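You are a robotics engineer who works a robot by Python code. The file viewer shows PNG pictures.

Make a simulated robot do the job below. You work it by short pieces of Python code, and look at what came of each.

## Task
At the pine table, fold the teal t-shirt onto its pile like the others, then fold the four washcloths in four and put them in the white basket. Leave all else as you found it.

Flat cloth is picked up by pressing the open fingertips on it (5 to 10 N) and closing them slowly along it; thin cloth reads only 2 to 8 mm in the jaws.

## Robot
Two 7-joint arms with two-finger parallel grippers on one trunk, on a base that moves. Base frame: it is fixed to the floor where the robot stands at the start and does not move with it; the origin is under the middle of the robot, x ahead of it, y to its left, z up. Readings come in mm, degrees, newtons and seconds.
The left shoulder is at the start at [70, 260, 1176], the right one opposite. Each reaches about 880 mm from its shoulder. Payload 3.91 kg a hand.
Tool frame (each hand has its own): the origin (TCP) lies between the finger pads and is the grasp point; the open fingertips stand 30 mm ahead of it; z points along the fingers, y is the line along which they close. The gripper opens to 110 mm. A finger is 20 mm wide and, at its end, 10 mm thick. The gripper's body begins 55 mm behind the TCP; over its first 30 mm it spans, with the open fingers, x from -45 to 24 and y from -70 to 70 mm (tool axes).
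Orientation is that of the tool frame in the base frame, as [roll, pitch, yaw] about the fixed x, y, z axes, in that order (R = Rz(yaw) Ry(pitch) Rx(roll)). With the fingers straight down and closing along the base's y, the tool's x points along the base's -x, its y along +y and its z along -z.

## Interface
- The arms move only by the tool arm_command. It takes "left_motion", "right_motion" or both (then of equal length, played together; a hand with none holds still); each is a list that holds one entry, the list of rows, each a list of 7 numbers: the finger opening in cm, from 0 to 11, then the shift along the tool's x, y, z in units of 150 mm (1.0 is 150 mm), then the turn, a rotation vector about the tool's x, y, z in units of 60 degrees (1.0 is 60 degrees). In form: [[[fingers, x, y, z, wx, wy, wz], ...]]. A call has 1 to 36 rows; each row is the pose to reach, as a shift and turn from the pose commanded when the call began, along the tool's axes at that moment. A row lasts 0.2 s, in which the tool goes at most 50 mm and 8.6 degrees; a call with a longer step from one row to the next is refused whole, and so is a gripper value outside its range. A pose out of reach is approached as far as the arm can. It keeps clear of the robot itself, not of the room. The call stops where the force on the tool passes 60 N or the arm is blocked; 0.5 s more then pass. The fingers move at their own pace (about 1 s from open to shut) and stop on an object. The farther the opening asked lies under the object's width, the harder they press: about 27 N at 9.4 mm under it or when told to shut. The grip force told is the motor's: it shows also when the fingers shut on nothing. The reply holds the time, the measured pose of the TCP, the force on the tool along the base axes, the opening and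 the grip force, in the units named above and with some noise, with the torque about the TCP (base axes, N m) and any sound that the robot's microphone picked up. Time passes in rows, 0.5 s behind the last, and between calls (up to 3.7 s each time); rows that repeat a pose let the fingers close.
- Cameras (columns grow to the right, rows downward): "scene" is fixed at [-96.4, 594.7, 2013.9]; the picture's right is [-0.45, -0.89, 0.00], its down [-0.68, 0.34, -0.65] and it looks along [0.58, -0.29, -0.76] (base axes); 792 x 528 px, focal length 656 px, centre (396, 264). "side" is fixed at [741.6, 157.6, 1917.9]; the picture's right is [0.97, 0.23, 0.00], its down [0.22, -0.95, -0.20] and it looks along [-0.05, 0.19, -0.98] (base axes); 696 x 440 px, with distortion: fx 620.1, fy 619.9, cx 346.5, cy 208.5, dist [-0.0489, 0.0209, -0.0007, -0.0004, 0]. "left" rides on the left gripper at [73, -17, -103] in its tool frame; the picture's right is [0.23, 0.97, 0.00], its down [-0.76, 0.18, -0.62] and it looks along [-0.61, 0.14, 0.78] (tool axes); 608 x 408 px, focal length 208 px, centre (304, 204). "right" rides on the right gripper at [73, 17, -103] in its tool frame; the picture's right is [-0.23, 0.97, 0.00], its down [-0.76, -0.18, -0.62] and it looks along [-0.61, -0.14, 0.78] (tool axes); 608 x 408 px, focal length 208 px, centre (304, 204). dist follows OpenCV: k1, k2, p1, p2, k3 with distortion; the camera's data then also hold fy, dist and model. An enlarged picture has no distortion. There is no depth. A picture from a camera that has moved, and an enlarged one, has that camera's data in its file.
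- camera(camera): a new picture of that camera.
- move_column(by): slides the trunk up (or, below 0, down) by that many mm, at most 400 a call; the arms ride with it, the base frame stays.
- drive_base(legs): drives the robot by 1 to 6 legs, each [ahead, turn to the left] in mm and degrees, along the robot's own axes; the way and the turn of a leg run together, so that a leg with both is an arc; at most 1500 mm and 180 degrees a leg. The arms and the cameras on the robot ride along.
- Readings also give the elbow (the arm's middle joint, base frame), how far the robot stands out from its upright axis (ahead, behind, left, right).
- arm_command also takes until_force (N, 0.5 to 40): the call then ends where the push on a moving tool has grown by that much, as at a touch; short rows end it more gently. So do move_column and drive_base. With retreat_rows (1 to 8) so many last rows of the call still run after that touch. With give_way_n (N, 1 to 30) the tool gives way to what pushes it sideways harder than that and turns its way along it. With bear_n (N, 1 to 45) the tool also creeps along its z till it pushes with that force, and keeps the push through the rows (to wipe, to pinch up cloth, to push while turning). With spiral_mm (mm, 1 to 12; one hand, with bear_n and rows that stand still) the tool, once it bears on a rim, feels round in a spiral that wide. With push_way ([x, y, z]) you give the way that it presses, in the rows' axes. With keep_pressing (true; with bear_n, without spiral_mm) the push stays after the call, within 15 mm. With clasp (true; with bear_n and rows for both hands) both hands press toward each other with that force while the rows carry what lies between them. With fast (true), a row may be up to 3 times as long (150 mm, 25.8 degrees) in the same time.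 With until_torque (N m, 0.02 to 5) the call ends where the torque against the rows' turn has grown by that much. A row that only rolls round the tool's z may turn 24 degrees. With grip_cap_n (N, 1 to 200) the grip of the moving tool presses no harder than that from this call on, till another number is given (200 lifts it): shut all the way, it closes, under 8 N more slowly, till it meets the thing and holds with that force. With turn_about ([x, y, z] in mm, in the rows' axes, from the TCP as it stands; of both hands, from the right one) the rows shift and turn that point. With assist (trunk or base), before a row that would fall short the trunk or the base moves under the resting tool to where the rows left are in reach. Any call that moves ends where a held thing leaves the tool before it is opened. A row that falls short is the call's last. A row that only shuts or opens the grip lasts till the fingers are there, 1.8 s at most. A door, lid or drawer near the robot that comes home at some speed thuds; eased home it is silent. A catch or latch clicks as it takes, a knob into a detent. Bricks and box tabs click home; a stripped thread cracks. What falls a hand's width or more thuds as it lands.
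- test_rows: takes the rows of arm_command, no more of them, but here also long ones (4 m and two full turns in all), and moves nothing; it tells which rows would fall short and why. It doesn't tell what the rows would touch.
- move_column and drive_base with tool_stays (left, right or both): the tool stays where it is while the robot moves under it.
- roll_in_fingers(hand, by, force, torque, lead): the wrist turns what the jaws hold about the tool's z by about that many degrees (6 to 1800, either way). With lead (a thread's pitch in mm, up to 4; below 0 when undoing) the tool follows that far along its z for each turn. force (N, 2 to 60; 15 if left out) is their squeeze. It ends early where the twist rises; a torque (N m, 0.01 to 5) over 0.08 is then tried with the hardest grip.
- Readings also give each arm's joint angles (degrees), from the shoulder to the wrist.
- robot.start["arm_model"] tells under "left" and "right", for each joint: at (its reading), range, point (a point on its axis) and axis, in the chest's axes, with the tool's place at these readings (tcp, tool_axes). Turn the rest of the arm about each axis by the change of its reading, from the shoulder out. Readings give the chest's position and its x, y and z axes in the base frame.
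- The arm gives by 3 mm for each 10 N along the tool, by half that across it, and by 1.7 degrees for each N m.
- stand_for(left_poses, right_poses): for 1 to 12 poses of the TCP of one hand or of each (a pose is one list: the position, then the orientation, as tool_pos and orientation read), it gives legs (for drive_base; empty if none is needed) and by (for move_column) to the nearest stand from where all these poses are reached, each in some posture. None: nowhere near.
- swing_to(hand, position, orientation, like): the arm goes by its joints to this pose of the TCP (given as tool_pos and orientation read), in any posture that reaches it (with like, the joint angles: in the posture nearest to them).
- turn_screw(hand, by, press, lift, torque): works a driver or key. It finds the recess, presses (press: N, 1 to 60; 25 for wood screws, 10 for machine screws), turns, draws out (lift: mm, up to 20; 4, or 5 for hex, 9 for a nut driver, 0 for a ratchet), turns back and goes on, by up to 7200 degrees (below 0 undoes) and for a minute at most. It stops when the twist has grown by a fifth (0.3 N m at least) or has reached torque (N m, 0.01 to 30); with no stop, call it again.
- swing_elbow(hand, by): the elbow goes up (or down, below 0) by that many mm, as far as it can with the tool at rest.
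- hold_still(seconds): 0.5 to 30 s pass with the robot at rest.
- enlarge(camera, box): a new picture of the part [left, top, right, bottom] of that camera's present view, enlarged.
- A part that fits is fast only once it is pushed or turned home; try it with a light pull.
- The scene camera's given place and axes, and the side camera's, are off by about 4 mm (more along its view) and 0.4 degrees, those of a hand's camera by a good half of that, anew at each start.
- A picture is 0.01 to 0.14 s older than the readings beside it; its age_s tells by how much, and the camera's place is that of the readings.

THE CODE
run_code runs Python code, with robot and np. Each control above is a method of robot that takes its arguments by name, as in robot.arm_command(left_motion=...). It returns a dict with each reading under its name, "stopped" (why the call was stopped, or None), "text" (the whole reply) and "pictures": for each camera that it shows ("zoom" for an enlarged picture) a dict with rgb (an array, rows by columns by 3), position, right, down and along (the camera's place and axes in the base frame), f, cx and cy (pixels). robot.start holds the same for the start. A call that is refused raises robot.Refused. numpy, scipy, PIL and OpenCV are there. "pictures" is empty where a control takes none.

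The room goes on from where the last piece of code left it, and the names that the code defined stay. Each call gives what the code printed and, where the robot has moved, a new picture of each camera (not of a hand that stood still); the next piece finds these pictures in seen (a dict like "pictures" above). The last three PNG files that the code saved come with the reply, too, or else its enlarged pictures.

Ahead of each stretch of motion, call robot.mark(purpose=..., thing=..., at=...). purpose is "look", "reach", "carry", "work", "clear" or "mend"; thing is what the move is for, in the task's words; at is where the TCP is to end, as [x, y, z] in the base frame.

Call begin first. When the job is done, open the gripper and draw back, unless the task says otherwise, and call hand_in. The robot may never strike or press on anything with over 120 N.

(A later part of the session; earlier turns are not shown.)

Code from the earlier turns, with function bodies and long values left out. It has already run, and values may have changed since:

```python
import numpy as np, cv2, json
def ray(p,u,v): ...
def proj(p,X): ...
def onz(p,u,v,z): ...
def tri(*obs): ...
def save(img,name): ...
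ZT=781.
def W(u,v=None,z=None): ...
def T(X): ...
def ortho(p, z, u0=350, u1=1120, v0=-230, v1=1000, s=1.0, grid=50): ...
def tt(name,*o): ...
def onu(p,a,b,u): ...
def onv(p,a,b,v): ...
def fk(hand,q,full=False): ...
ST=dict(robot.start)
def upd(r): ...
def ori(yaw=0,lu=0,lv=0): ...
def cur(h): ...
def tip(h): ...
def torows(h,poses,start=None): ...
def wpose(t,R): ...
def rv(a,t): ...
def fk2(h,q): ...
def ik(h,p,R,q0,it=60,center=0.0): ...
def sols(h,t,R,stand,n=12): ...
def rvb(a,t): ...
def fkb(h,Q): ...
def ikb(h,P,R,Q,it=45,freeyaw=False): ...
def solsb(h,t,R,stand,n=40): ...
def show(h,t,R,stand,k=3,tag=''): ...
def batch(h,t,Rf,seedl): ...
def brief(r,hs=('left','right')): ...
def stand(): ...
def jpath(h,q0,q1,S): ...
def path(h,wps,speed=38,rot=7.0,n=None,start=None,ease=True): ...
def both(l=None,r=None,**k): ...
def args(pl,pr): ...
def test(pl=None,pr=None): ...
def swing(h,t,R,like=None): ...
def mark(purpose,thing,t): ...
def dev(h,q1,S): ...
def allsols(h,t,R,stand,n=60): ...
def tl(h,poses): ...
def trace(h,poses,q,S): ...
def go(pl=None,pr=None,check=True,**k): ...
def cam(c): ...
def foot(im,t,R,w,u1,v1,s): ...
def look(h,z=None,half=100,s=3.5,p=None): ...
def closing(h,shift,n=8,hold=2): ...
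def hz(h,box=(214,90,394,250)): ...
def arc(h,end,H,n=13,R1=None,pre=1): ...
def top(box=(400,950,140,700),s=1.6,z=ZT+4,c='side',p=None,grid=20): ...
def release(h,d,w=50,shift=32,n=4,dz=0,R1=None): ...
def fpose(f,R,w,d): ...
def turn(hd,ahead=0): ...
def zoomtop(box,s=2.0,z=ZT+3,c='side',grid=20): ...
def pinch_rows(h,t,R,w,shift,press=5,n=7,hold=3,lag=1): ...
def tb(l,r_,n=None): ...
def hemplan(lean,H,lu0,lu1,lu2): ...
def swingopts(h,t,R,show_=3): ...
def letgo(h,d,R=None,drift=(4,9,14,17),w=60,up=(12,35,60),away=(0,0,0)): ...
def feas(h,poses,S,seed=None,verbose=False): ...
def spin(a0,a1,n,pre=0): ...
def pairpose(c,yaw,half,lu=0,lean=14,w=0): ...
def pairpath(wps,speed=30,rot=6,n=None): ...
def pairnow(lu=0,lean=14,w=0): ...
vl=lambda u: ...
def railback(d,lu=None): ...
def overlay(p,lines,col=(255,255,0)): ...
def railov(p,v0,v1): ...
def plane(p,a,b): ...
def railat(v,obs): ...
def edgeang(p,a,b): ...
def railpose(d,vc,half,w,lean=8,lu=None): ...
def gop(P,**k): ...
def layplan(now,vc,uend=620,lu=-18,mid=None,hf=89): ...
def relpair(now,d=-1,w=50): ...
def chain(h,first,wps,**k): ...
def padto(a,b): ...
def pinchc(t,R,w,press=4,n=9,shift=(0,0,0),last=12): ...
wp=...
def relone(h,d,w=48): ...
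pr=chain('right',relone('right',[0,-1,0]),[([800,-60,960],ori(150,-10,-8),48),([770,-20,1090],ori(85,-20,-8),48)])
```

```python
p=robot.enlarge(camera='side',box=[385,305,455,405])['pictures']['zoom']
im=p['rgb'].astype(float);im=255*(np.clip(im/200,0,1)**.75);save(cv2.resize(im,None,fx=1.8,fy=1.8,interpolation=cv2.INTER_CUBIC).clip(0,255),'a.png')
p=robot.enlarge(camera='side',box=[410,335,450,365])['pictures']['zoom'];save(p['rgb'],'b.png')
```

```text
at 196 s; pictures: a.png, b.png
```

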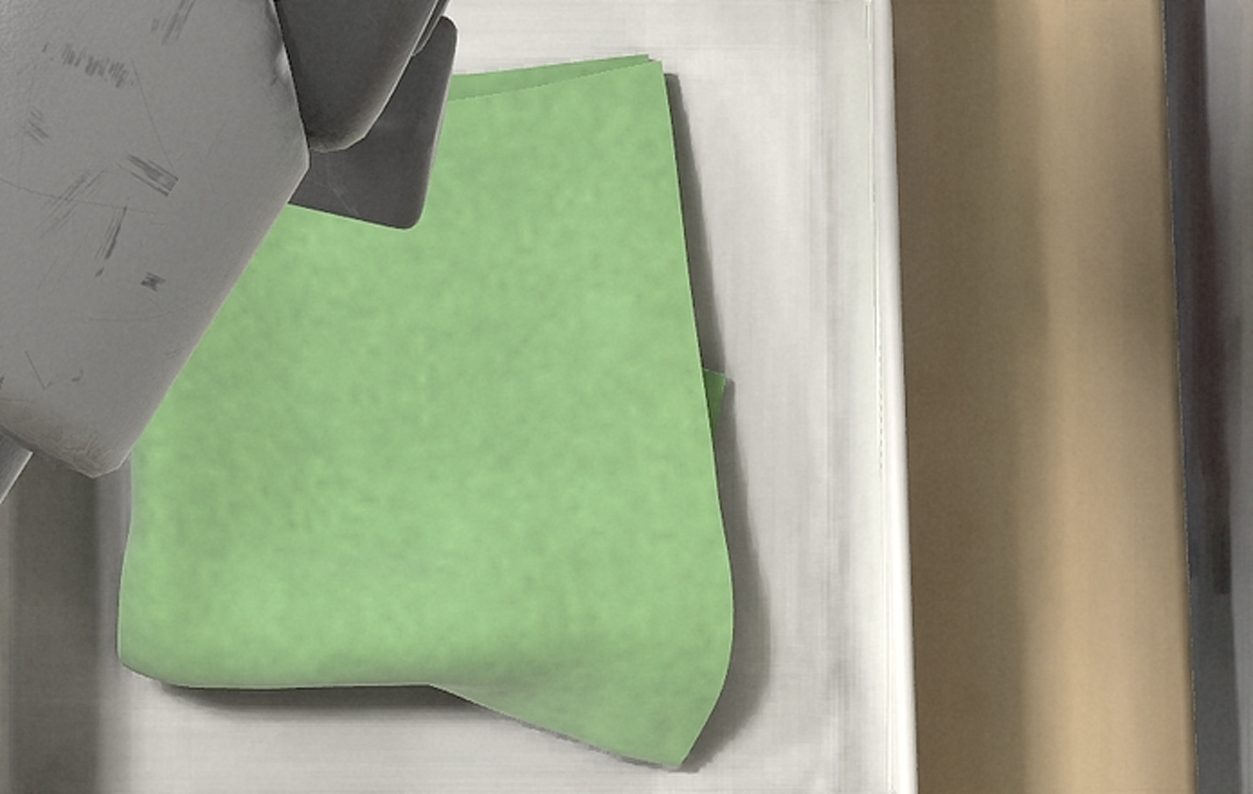

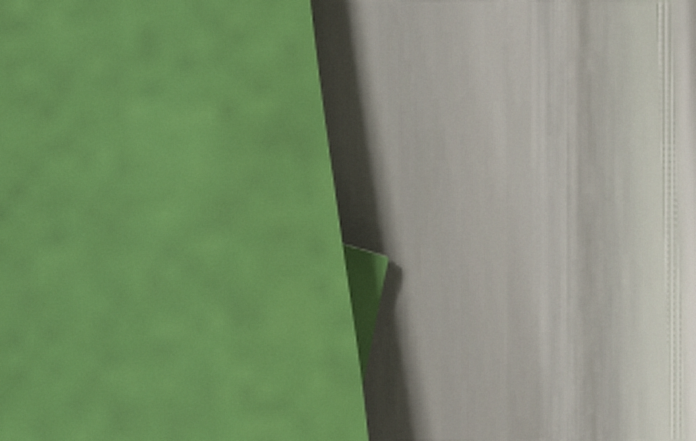

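```python
mark('mend','green washcloth',[842,-10,850])
pr=path('right',[([850,40,980],ori(140,-14,0),40),([848,-8,885],ori(176,-8,5),36),([845,-10,850],ori(180,-6,6),36)])
go(None,pr)
p=cam('right');save(look('right',ZT+12,half=120,s=3,p=p),'a.png');save(hz('right',(150,0,480,240)),'b.png')
```

```text
right joints allow a turn about the tool's z of: [240.0, -140.0]
   right tip [844.7  -9.5 849.4] w 37.2 g 0.1 F [0.1 0.1 0. ] q [78, 23, -117, 73, -57, -11, -46]
at 200 s; pictures: scene, right, side, a.png, b.png
```

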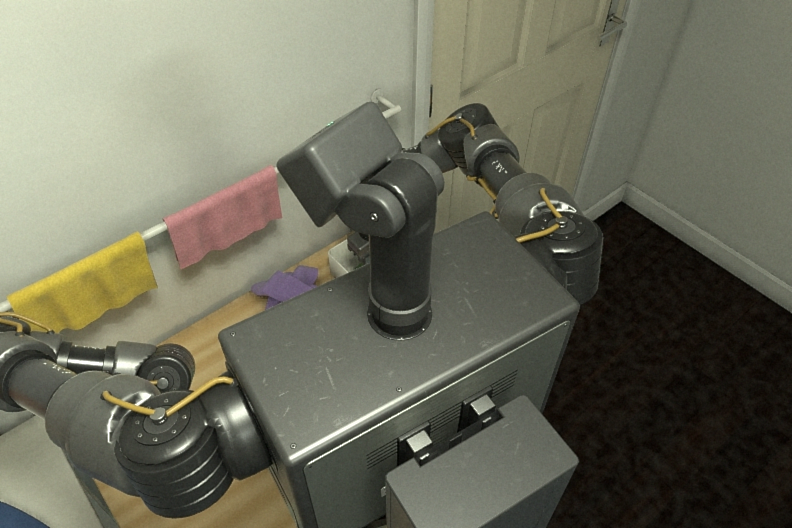

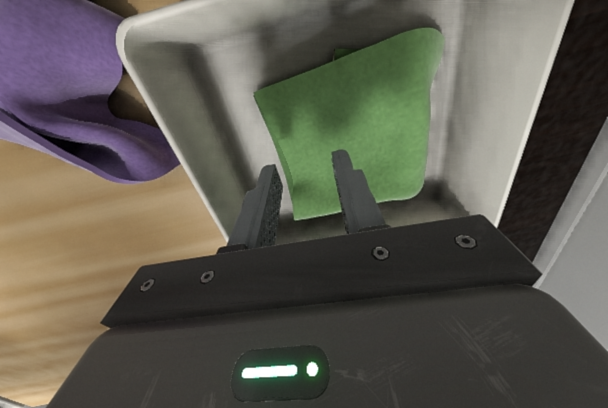

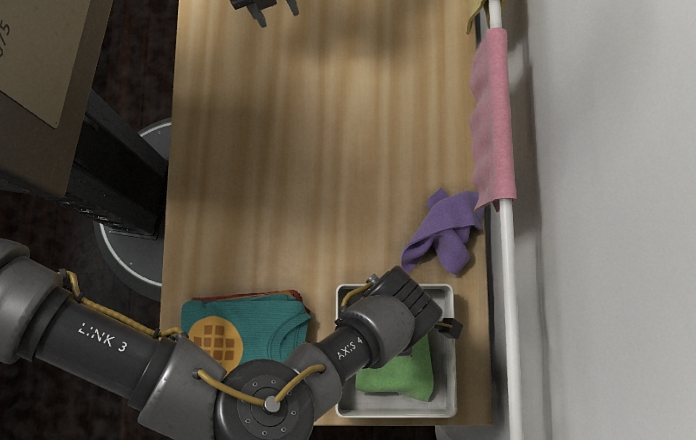

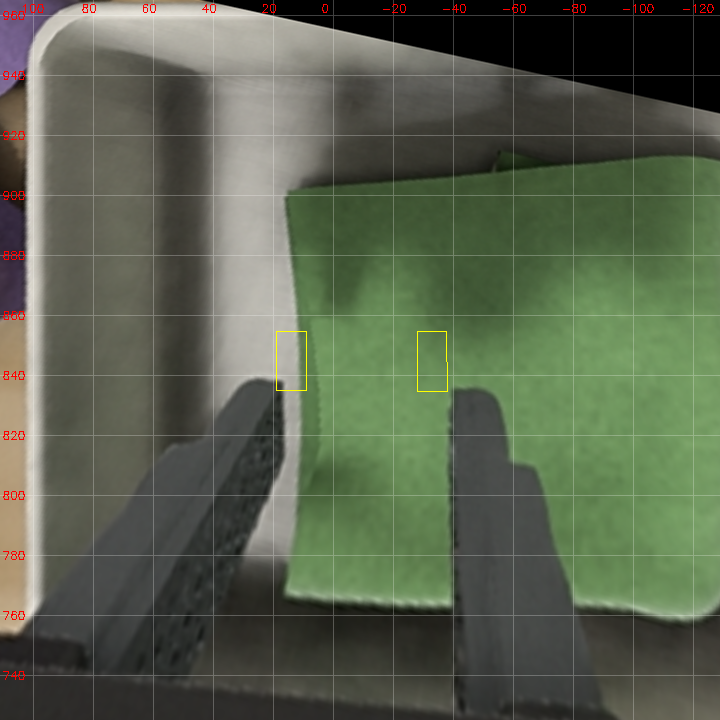

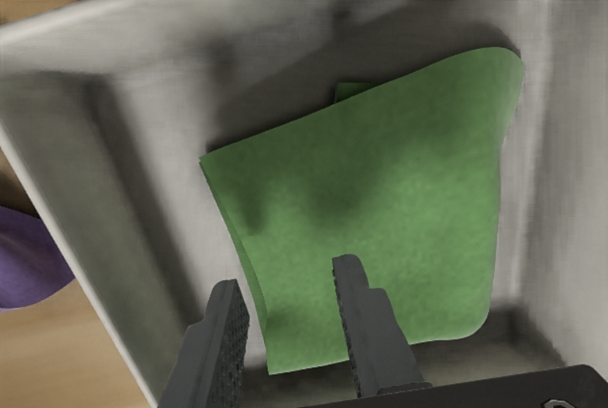

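```python
R=ori(180,-3,10)
mark('mend','green washcloth',[836,-6,790])
go(None,[([841,-6,828],ori(180,-5,8),42),([837,-4,810],R,42),([836,-4,801],R,42)])
go(None,[([836,-4.5,797],R,42)]*5,bear_n=7)
print(ST['right_ft_torque'],T(ST['right_ft_torque']))
save(hz('right'),'b.png')
```

```text
right joints allow a turn about the tool's z of: [360.0, -140.0]
   right tip [836.8  -4.1 801.1] w 42.3 g 0.0 F [ 0.3 -0.2  0. ] q [72, 16, -119, 62, -57, -10, -48]
   right joints allow a turn about the tool's z of: [360.0, -140.0]
   right tip [836.2  -5.1 792.1] w 42.3 g 0.1 F [-0.3  0.5  4.9] q [71, 15, -119, 60, -56, -10, -49]
[-0.1, 0.03, 0.01] [-0.09050736  0.05204245  0.01      ]
at 203 s; pictures: scene, right, side, b.png
```

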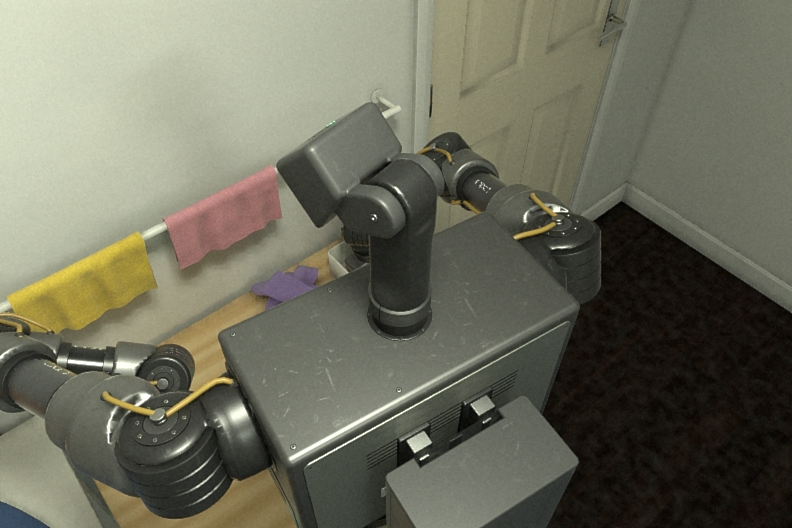

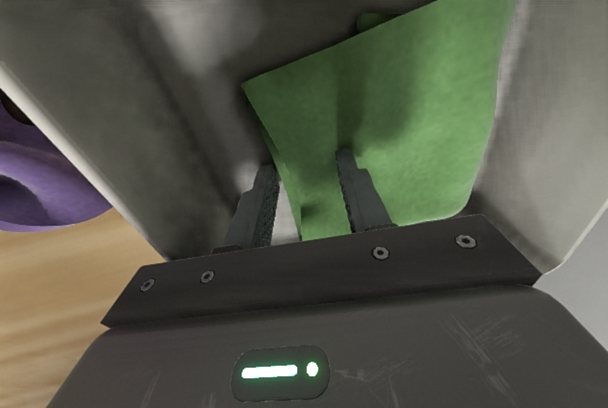

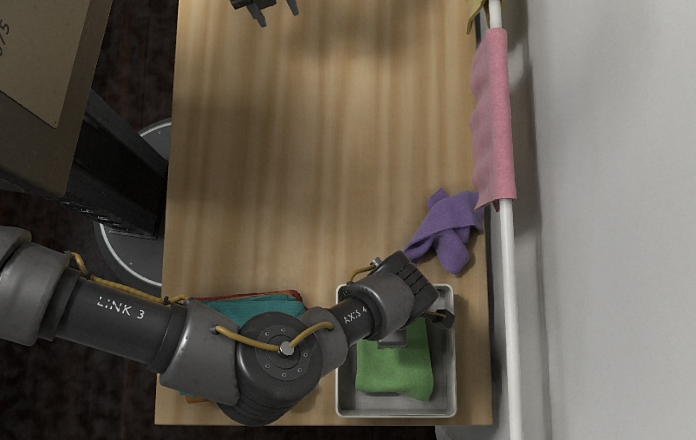

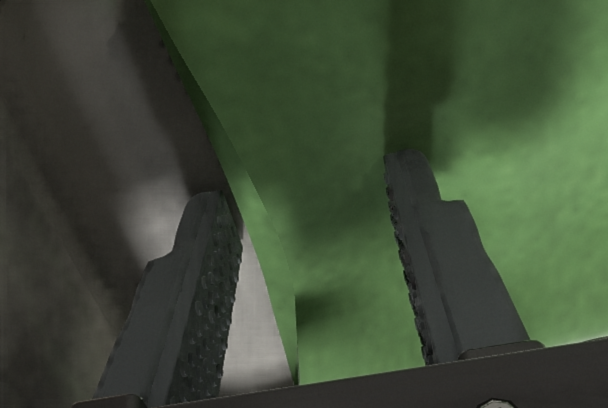

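```python
t=tip('right');R=cur('right')[1]
go(None,pinchc(t,R,42,press=1,n=6,shift=(0,-17,0)),bear_n=7)
save(hz('right'),'b.png')
```

```text
right joints allow a turn about the tool's z of: [360.0, -140.0]
   right tip [836.6 -20.9 793.5] w 8.1 g 16.1 F [0.5 1.3 5.7] q [72, 17, -120, 60, -55, -9, -50]
at 205 s; pictures: scene, right, side, b.png
```

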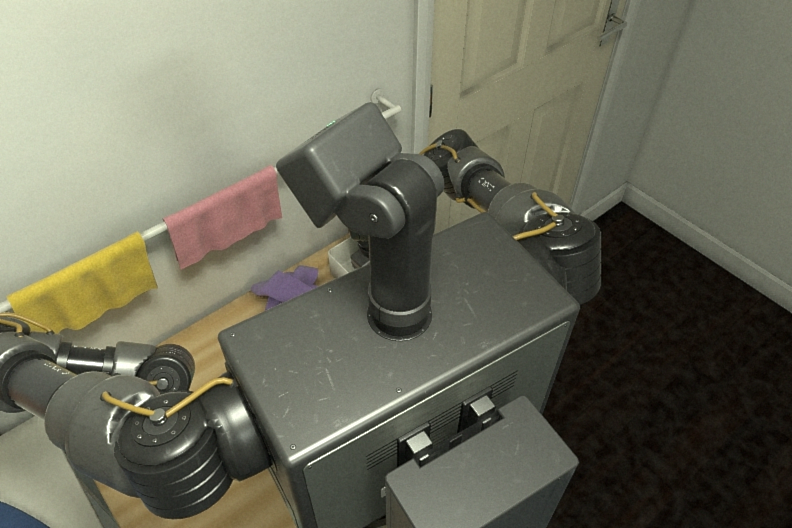

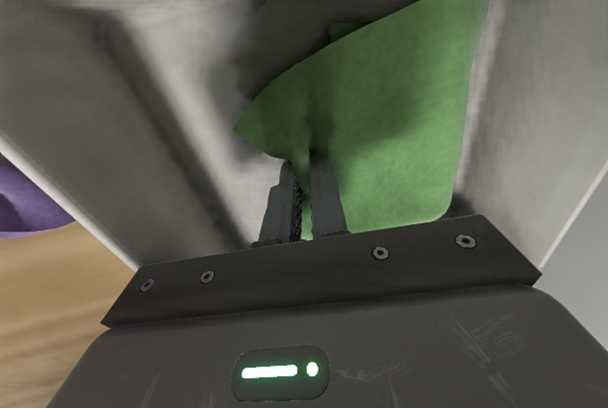

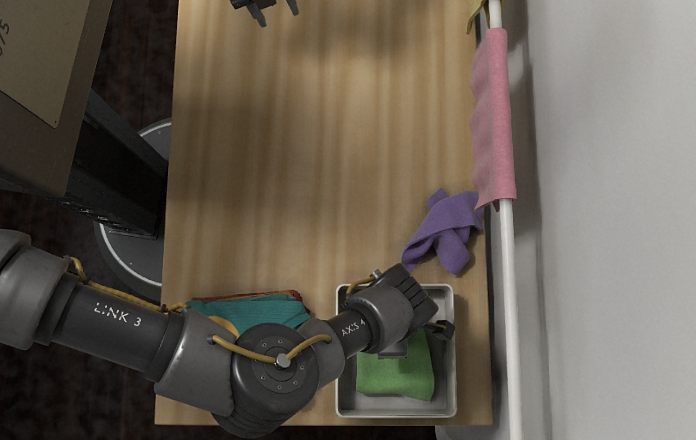

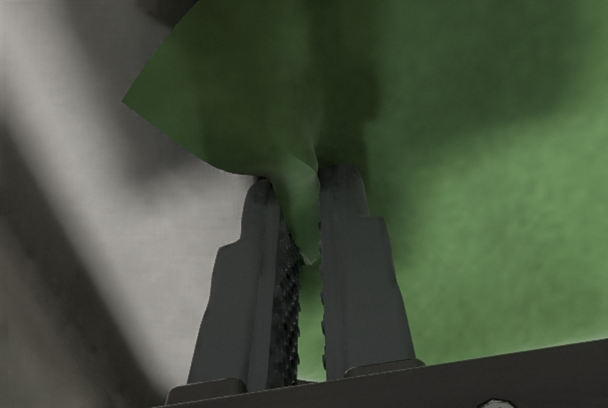

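```python
mark('mend','green washcloth',[836,0,1020])
pr=path('right',[([836,-35,850],ori(180,-5,5),0),([836,-40,940],ori(180,-8,0),0),([836,5,1018],ori(180,-8,0),0)],speed=26)
go(None,[(tip('right'),cur('right')[1],0)]+pr)
save(hz('right',(150,0,450,240)),'a.png');save(robot.enlarge(camera='side',box=[320,270,480,430])['pictures']['zoom']['rgb'],'b.png');save(robot.enlarge(camera='scene',box=[300,170,420,290])['pictures']['zoom']['rgb'],'c.png')
```

```text
right joints allow a turn about the tool's z of: [210.0, -140.0]
   right tip [ 836.2    3.  1015.5] w 7.2 g 13.0 F [-0.1  0.1 -0.3] q [94, 33, -109, 95, -69, -4, -36]
at 209 s; pictures: scene, right, side, a.png, b.png, c.png
```

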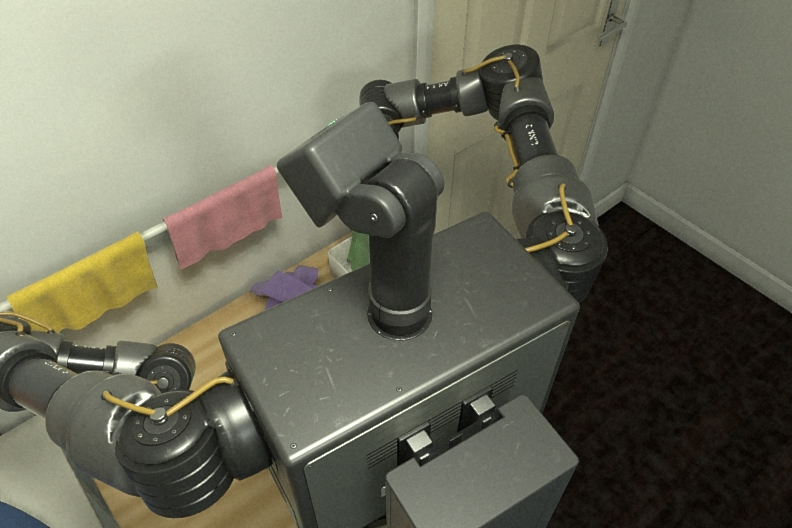

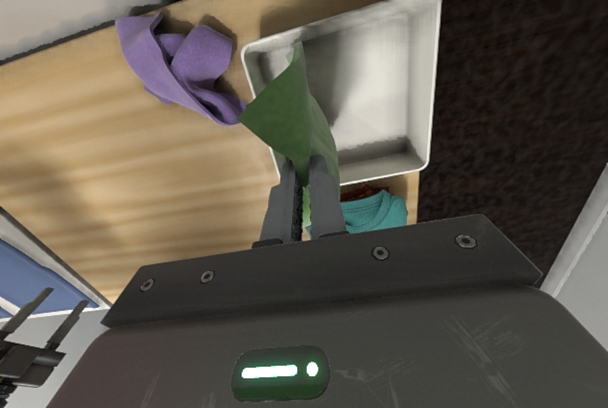

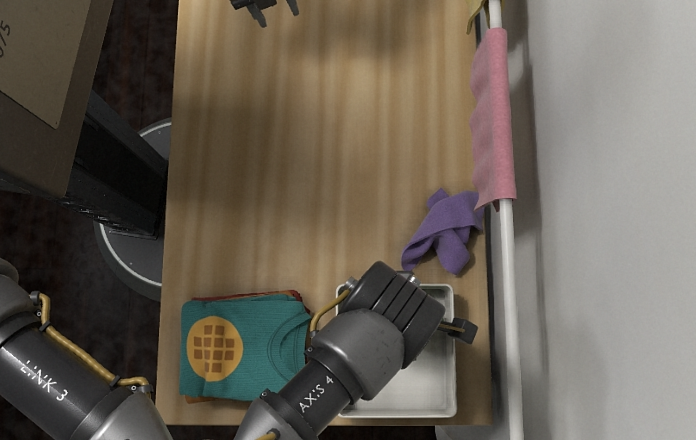

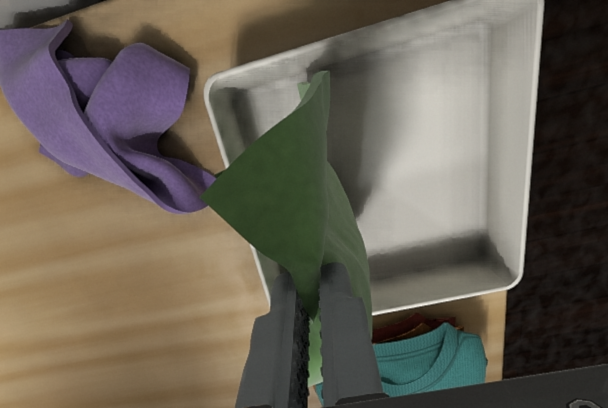

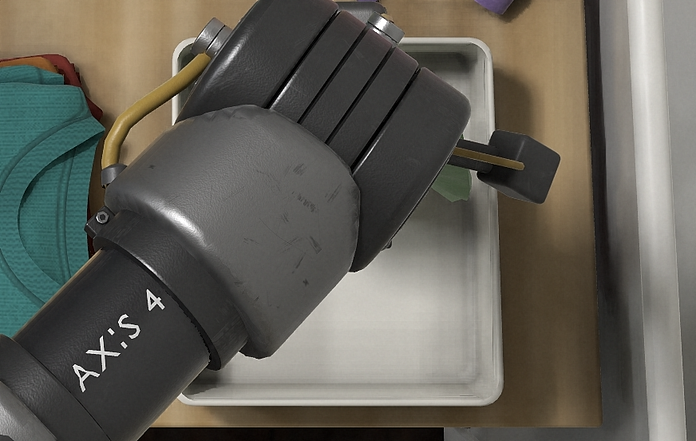

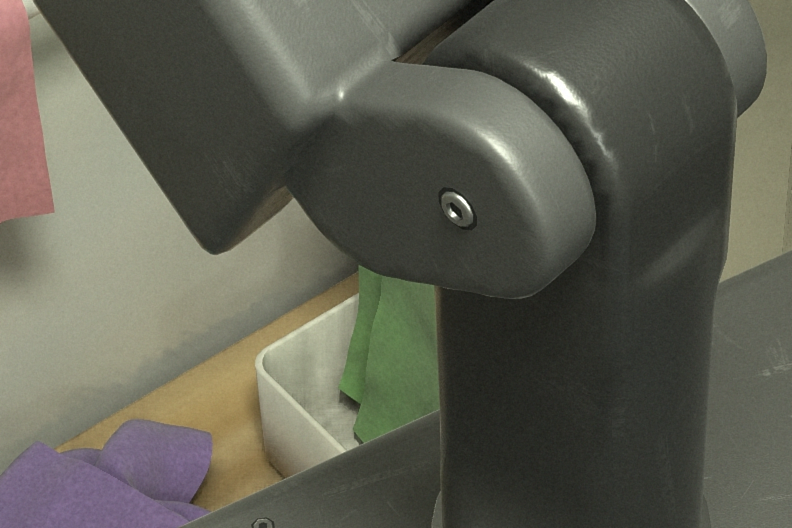

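```python
pa=robot.enlarge(camera='right',box=[250,20,350,120])['pictures']['zoom'];pc=robot.enlarge(camera='scene',box=[335,235,385,285])['pictures']['zoom'];pb=robot.enlarge(camera='side',box=[400,290,470,350])['pictures']['zoom']
```

```text
at 211 s; pictures: 352_zoom.png, 353_zoom.png, 354_zoom.png
```

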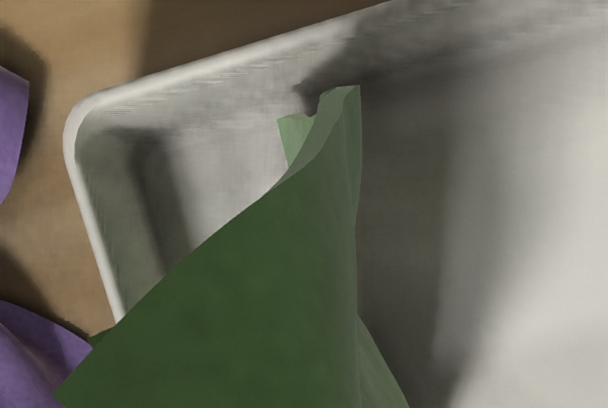

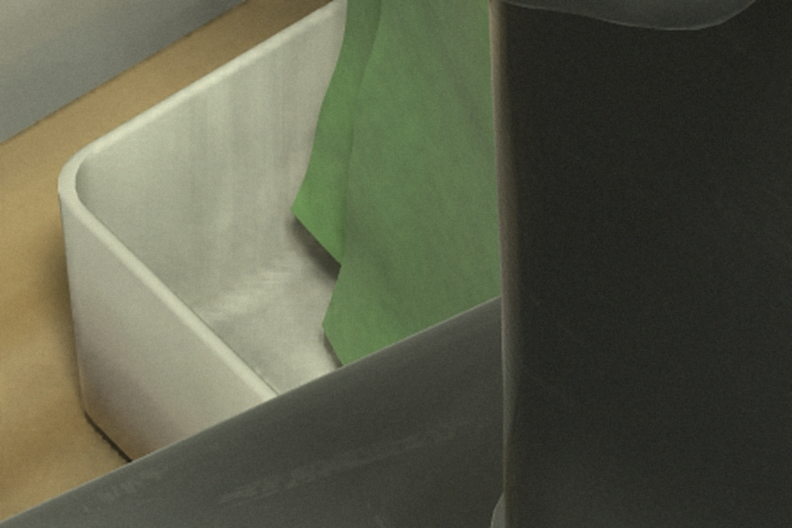

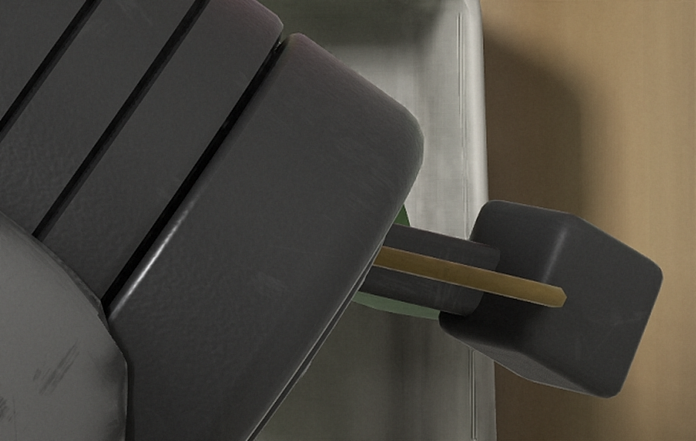

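```python
tt('outer',(pa,322,95),(pc,293,210));tt('inner',(pa,278,120),(pc,323,328))
for z in (785,795,805): print(z,T(onz(pa,322,95,z)).round(),T(onz(pa,278,120,z)).round(),T(onz(pc,293,210,z)).round(),T(onz(pc,323,328,z)).round())
```

```text
outer [941. -11. 791.] [5.6, 5.6]
inner [935.  -1. 762.] [4.3, 4.3]
785 [938. -16. 785.] [935.   1. 785.] [949. -10. 785.] [915.   7. 785.]
795 [937. -16. 795.] [934.   1. 795.] [942.  -5. 795.] [908.  12. 795.]
805 [936. -16. 805.] [933.   0. 805.] [934.  -0. 805.] [901.  17. 805.]
at 211 s; pictures: none, as the robot has not moved
```

```python
R=ori(180,0,0)
wp=[([830,28,1028],ori(180,-1,0),0),([830,30,1012],R,0),([830,0,998],R,0),([830,-45,968],R,0),([830,-85,928],R,0),([830,-102,893],R,0)]
mark('work','green washcloth',wp[-1][0])
go(None,path('right',wp,speed=18))
save(hz('right',(130,0,450,240)),'a.png');save(robot.enlarge(camera='side',box=[320,270,480,430])['pictures']['zoom']['rgb'],'b.png');save(robot.enlarge(camera='scene',box=[320,220,400,290])['pictures']['zoom']['rgb'],'c.png')
```

```text
right joints allow a turn about the tool's z of: [250.0, -120.0]
   right tip [ 830.1 -101.4  892.1] w 7.2 g 13.6 F [-0.  -0.1 -0.2] q [84, 33, -120, 70, -57, 6, -58]
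at 215 s; pictures: scene, right, side, a.png, b.png, c.png
```

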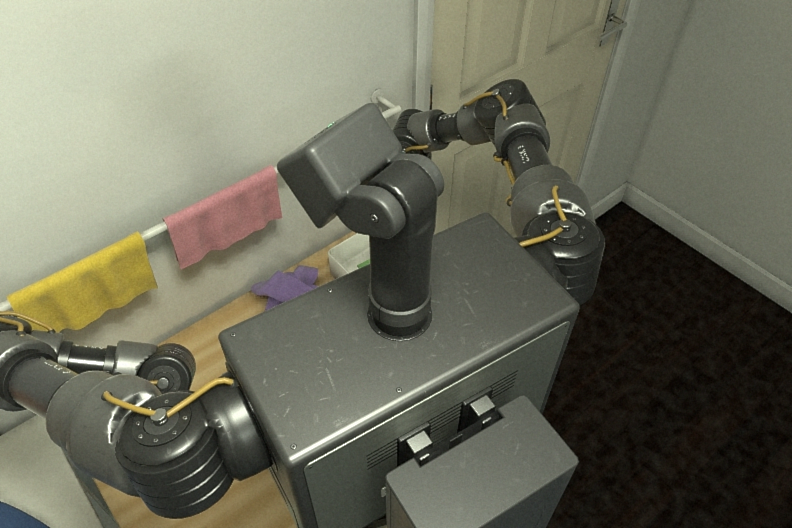

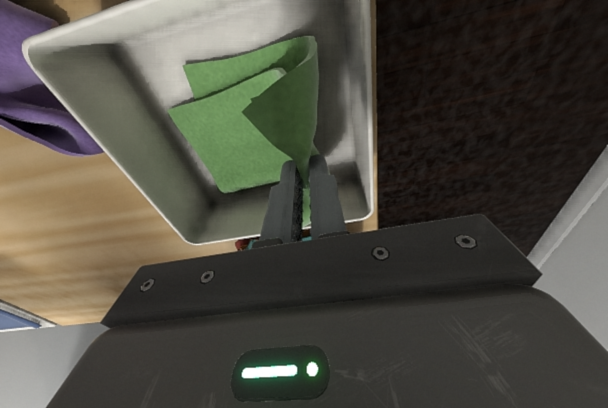

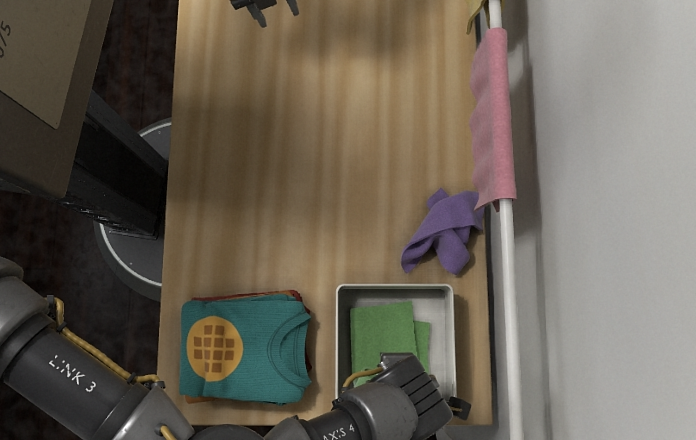

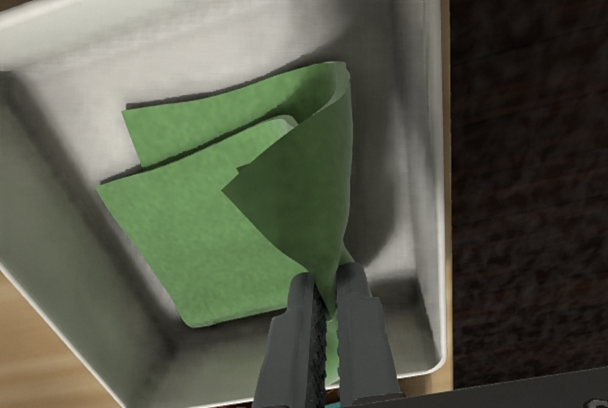

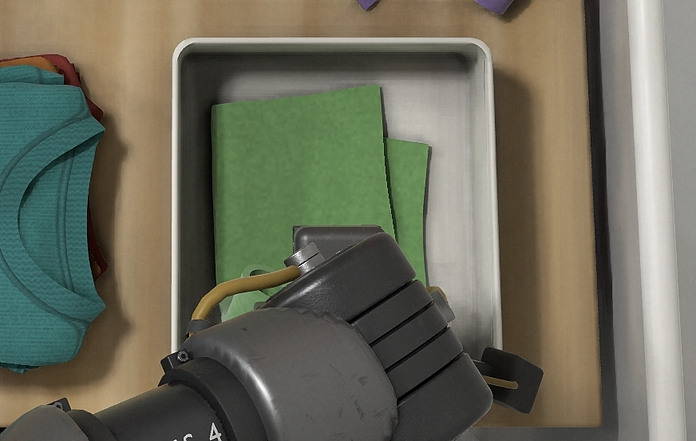

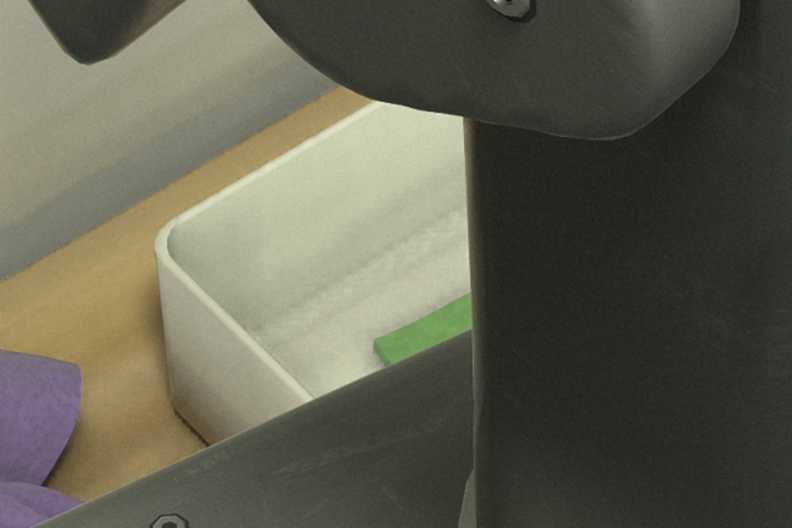

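```python
R=ori(180,0,-6)
wp=[([828,-50,985],ori(180,-2,0),0),([815,10,1085],ori(180,-4,0),0),([760,180,1080],ori(180,-1,-4),0),([720,335,1030],ori(180,0,-10),0),([720,335,1003],ori(180,0,-10),0),([720,295,975],ori(180,0,-10),0),([720,220,930],R,0),([720,120,900],R,0)]
pr=path('right',wp,speed=27);print(len(pr));test(None,pr)
mark('mend','green washcloth',wp[-1][0]);go(None,pr)
save(hz('right',(100,0,450,240)),'a.png');save(top((600,860,60,360),s=2.5,z=ZT+6),'b.png')
```

```text
36
TEST 36 every row is in reach
   right joints allow a turn about the tool's z of: [200.0, -160.0]
   right tip [719.7 119.4 899.3] w 6.9 g 13.6 F [ 0.   0.1 -0.3] q [84, 24, -120, 107, -54, -12, -19]
at 222 s; pictures: scene, right, side, a.png, b.png
```

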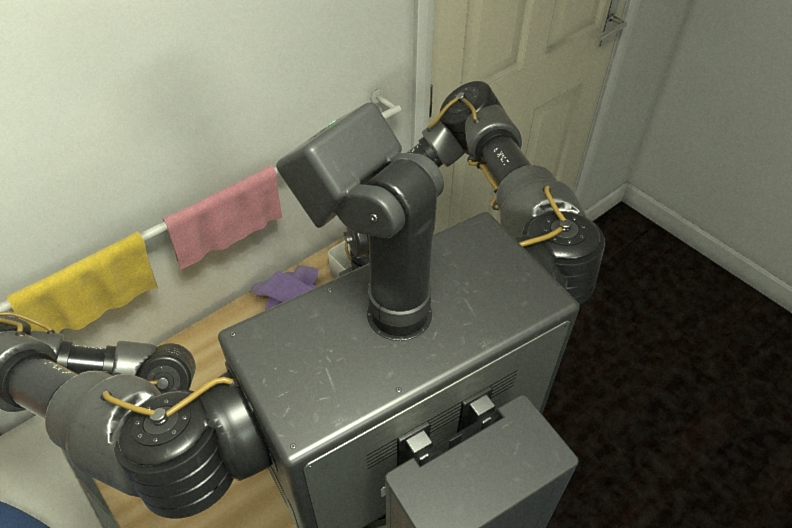

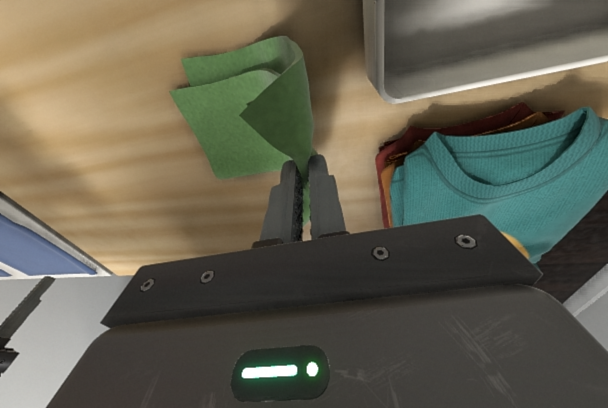

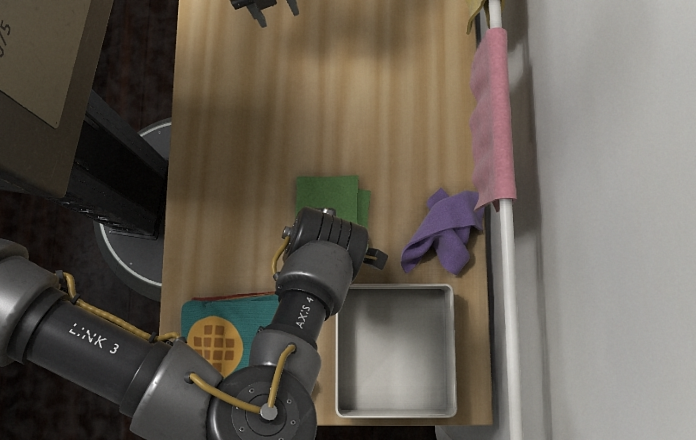

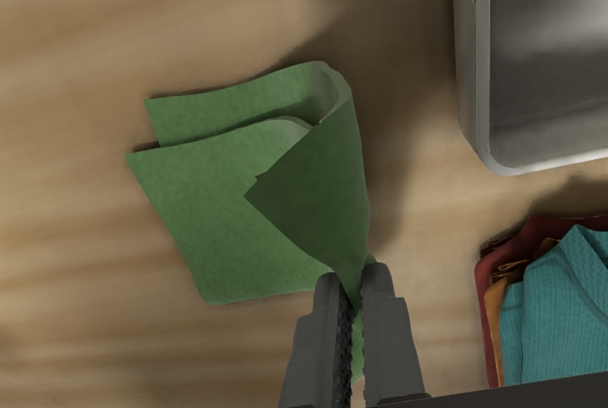

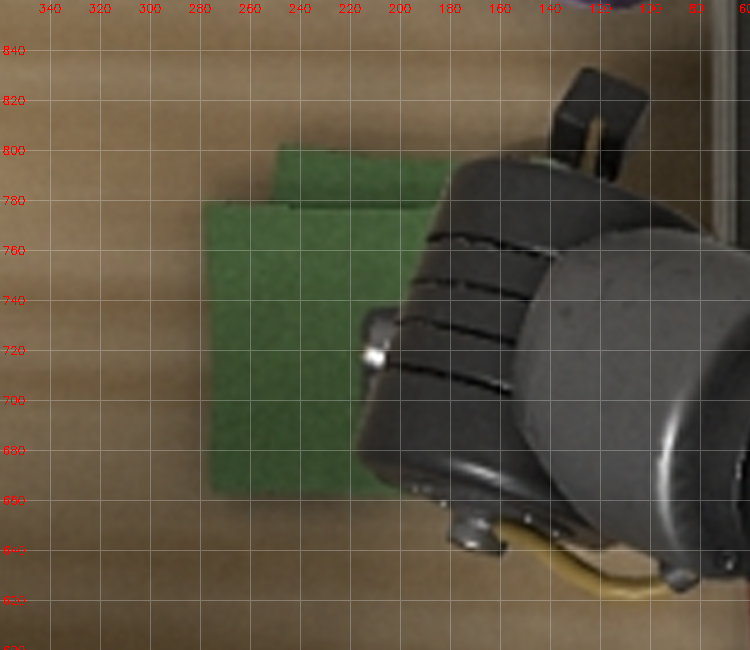

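```python
wp=[([725,170,1000],ori(165,-3,-3),0),([800,250,1032],ori(120,-10,-3),0),([878,285,1025],ori(90,-15,0),0),([875,285,1000],ori(90,-15,0),0)]
pr=path('right',wp,speed=30);test(None,pr)
mark('mend','green washcloth',[575,285,800]);go(None,pr)
wp=[([840,285,965],ori(90,-15,0),0),([760,285,895],ori(90,-15,0),0),([680,285,830],ori(90,-13,0),0),([630,285,806],ori(90,-10,0),0),([575,285,802],ori(90,-8,0),0)]
pr=path('right',wp,speed=24);go(None,pr)
save(hz('right',(20,20,420,260)),'a.png');save(top((540,840,170,410),s=2.5,z=ZT+6),'b.png')
```

```text
TEST 19 every row is in reach
   right joints allow a turn about the tool's z of: [100.0, -270.0]
   right tip [875.7 286.1 999.3] w 6.0 g 10.4 F [ 0.1 -0.  -0.1] q [90, -6, -107, 77, -69, -10, 74]
   right joints allow a turn about the tool's z of: [70.0, -290.0]
   right tip [574.4 283.9 801.8] w 6.0 g 11.2 F [ 0.2 -0.   0.1] q [62, -8, -124, 105, -72, -42, 108]
at 231 s; pictures: scene, right, side, a.png, b.png
```

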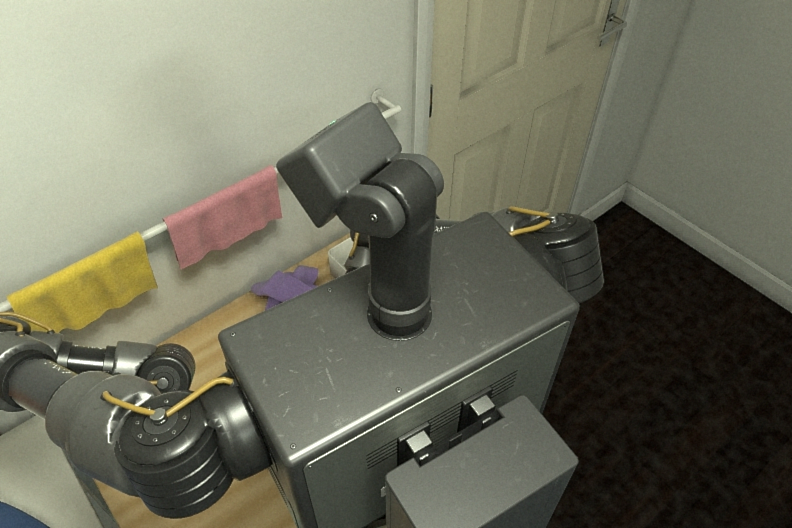

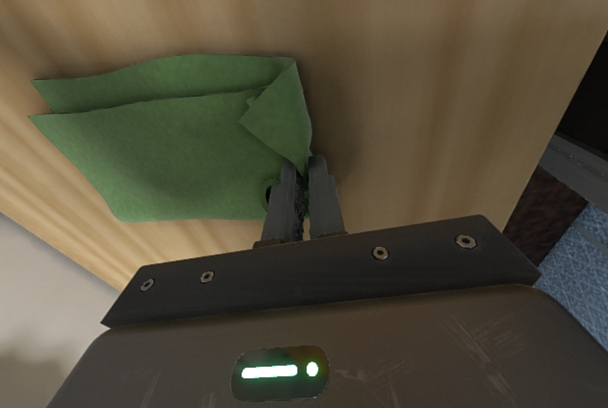

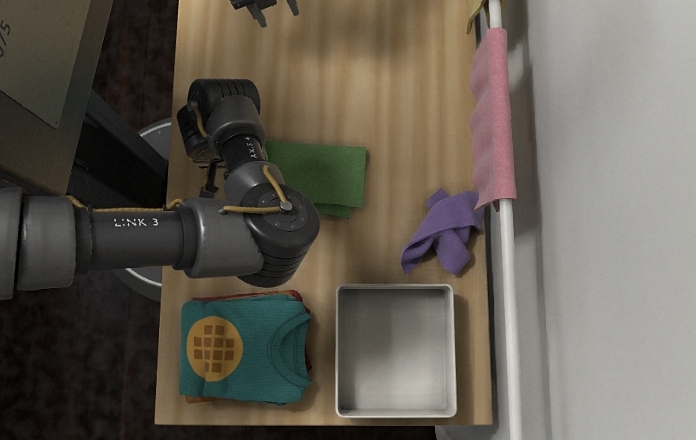

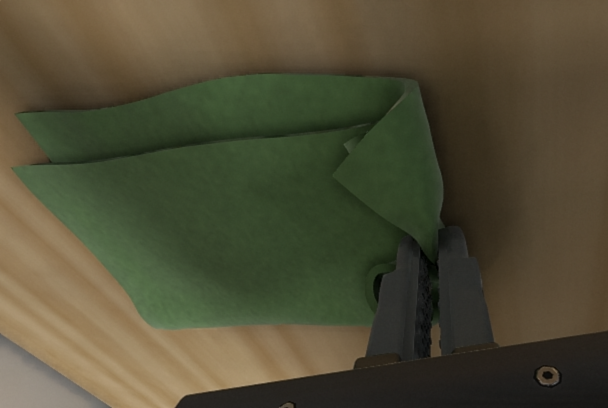

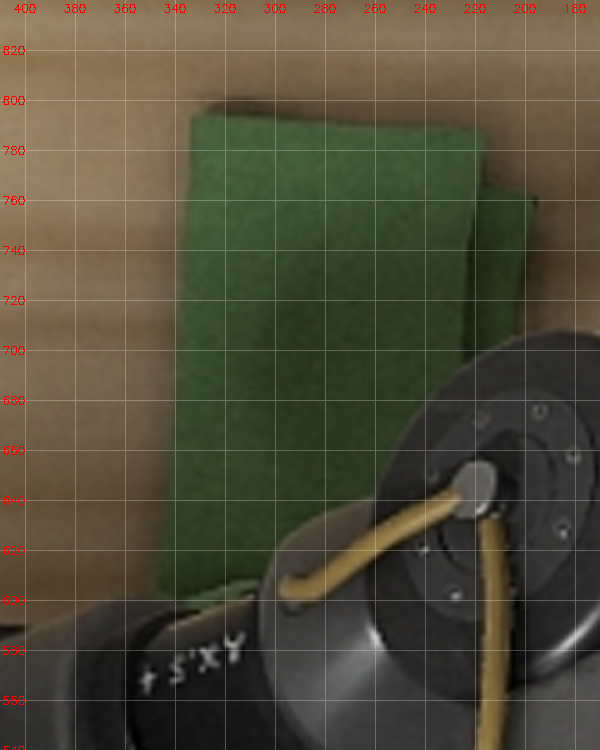

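```python
p=cam('right');save(np.hstack([top((540,840,170,410),s=2.5,z=z,p=p) for z in (785,795)]),'a.png')
ps=robot.enlarge(camera='side',box=[260,130,380,230])['pictures']['zoom'];pr_=robot.enlarge(camera='right',box=[20,30,330,240])['pictures']['zoom']
save(ps['rgb'],'b.png');save(pr_['rgb'],'c.png')
```

```text
at 231 s; pictures: a.png, b.png, c.png
```

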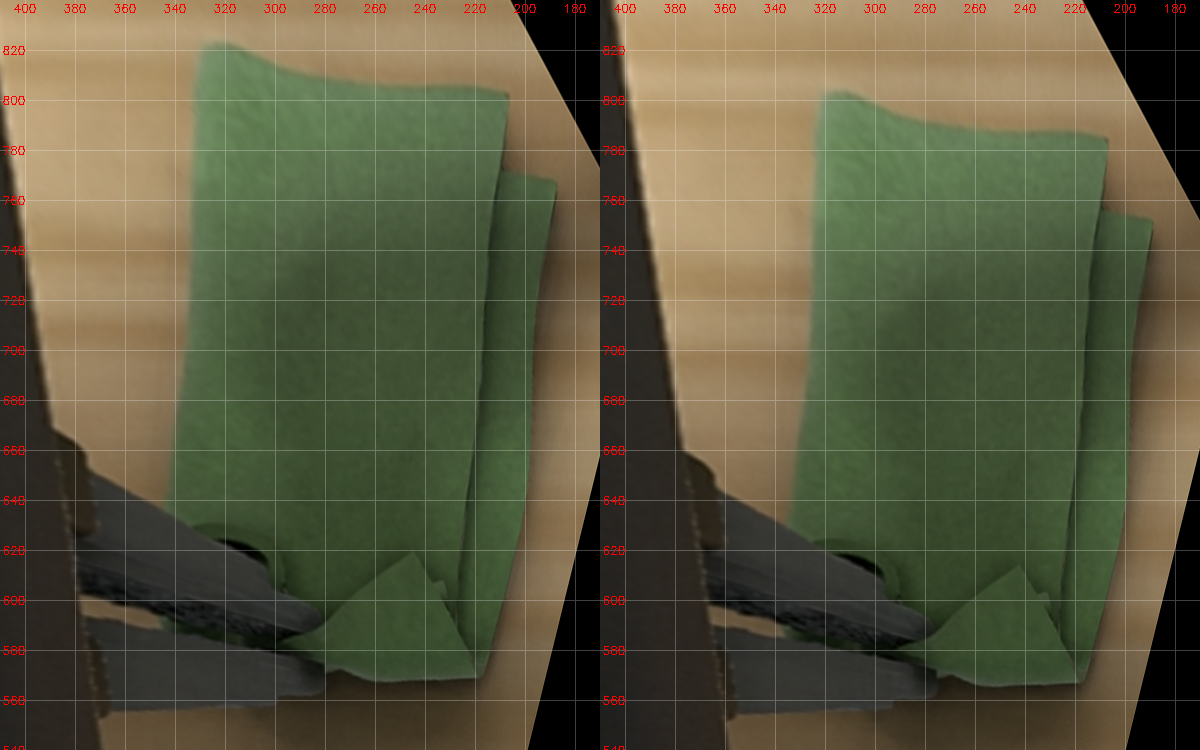

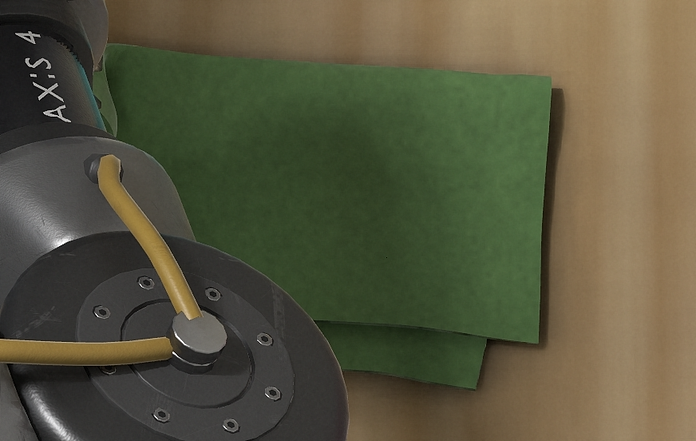

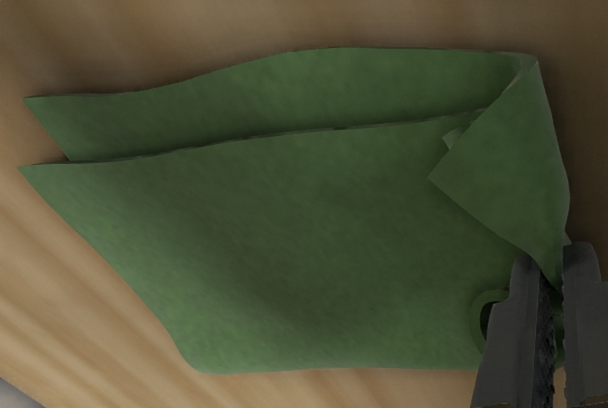

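```python
wp=[([583,284,845],ori(90,-7,0),0),([625,281,878],ori(89,-4,0),0),([690,277,876],ori(87,-2,0),0),([733,274,848],ori(86,0,0),0),([743,274,822],ori(86,0,0),0),([743,274,804],ori(86,0,0),0)]
mark('work','green washcloth',wp[-1][0])
go(None,path('right',wp,speed=20))
p=cam('right');save(np.hstack([top((600,840,170,410),s=3,z=795,p=p),top((600,840,170,410),s=3,z=795)]),'a.png');save(hz('right',(170,20,480,240)),'b.png')
```

```text
right joints allow a turn about the tool's z of: [110.0, -260.0]
   right tip [743.1 274.6 804.1] w 5.1 g 26.9 F [0.2 0.1 2.1] q [69, -5, -117, 73, -60, -13, 75]
at 235 s; pictures: scene, right, side, a.png, b.png
```

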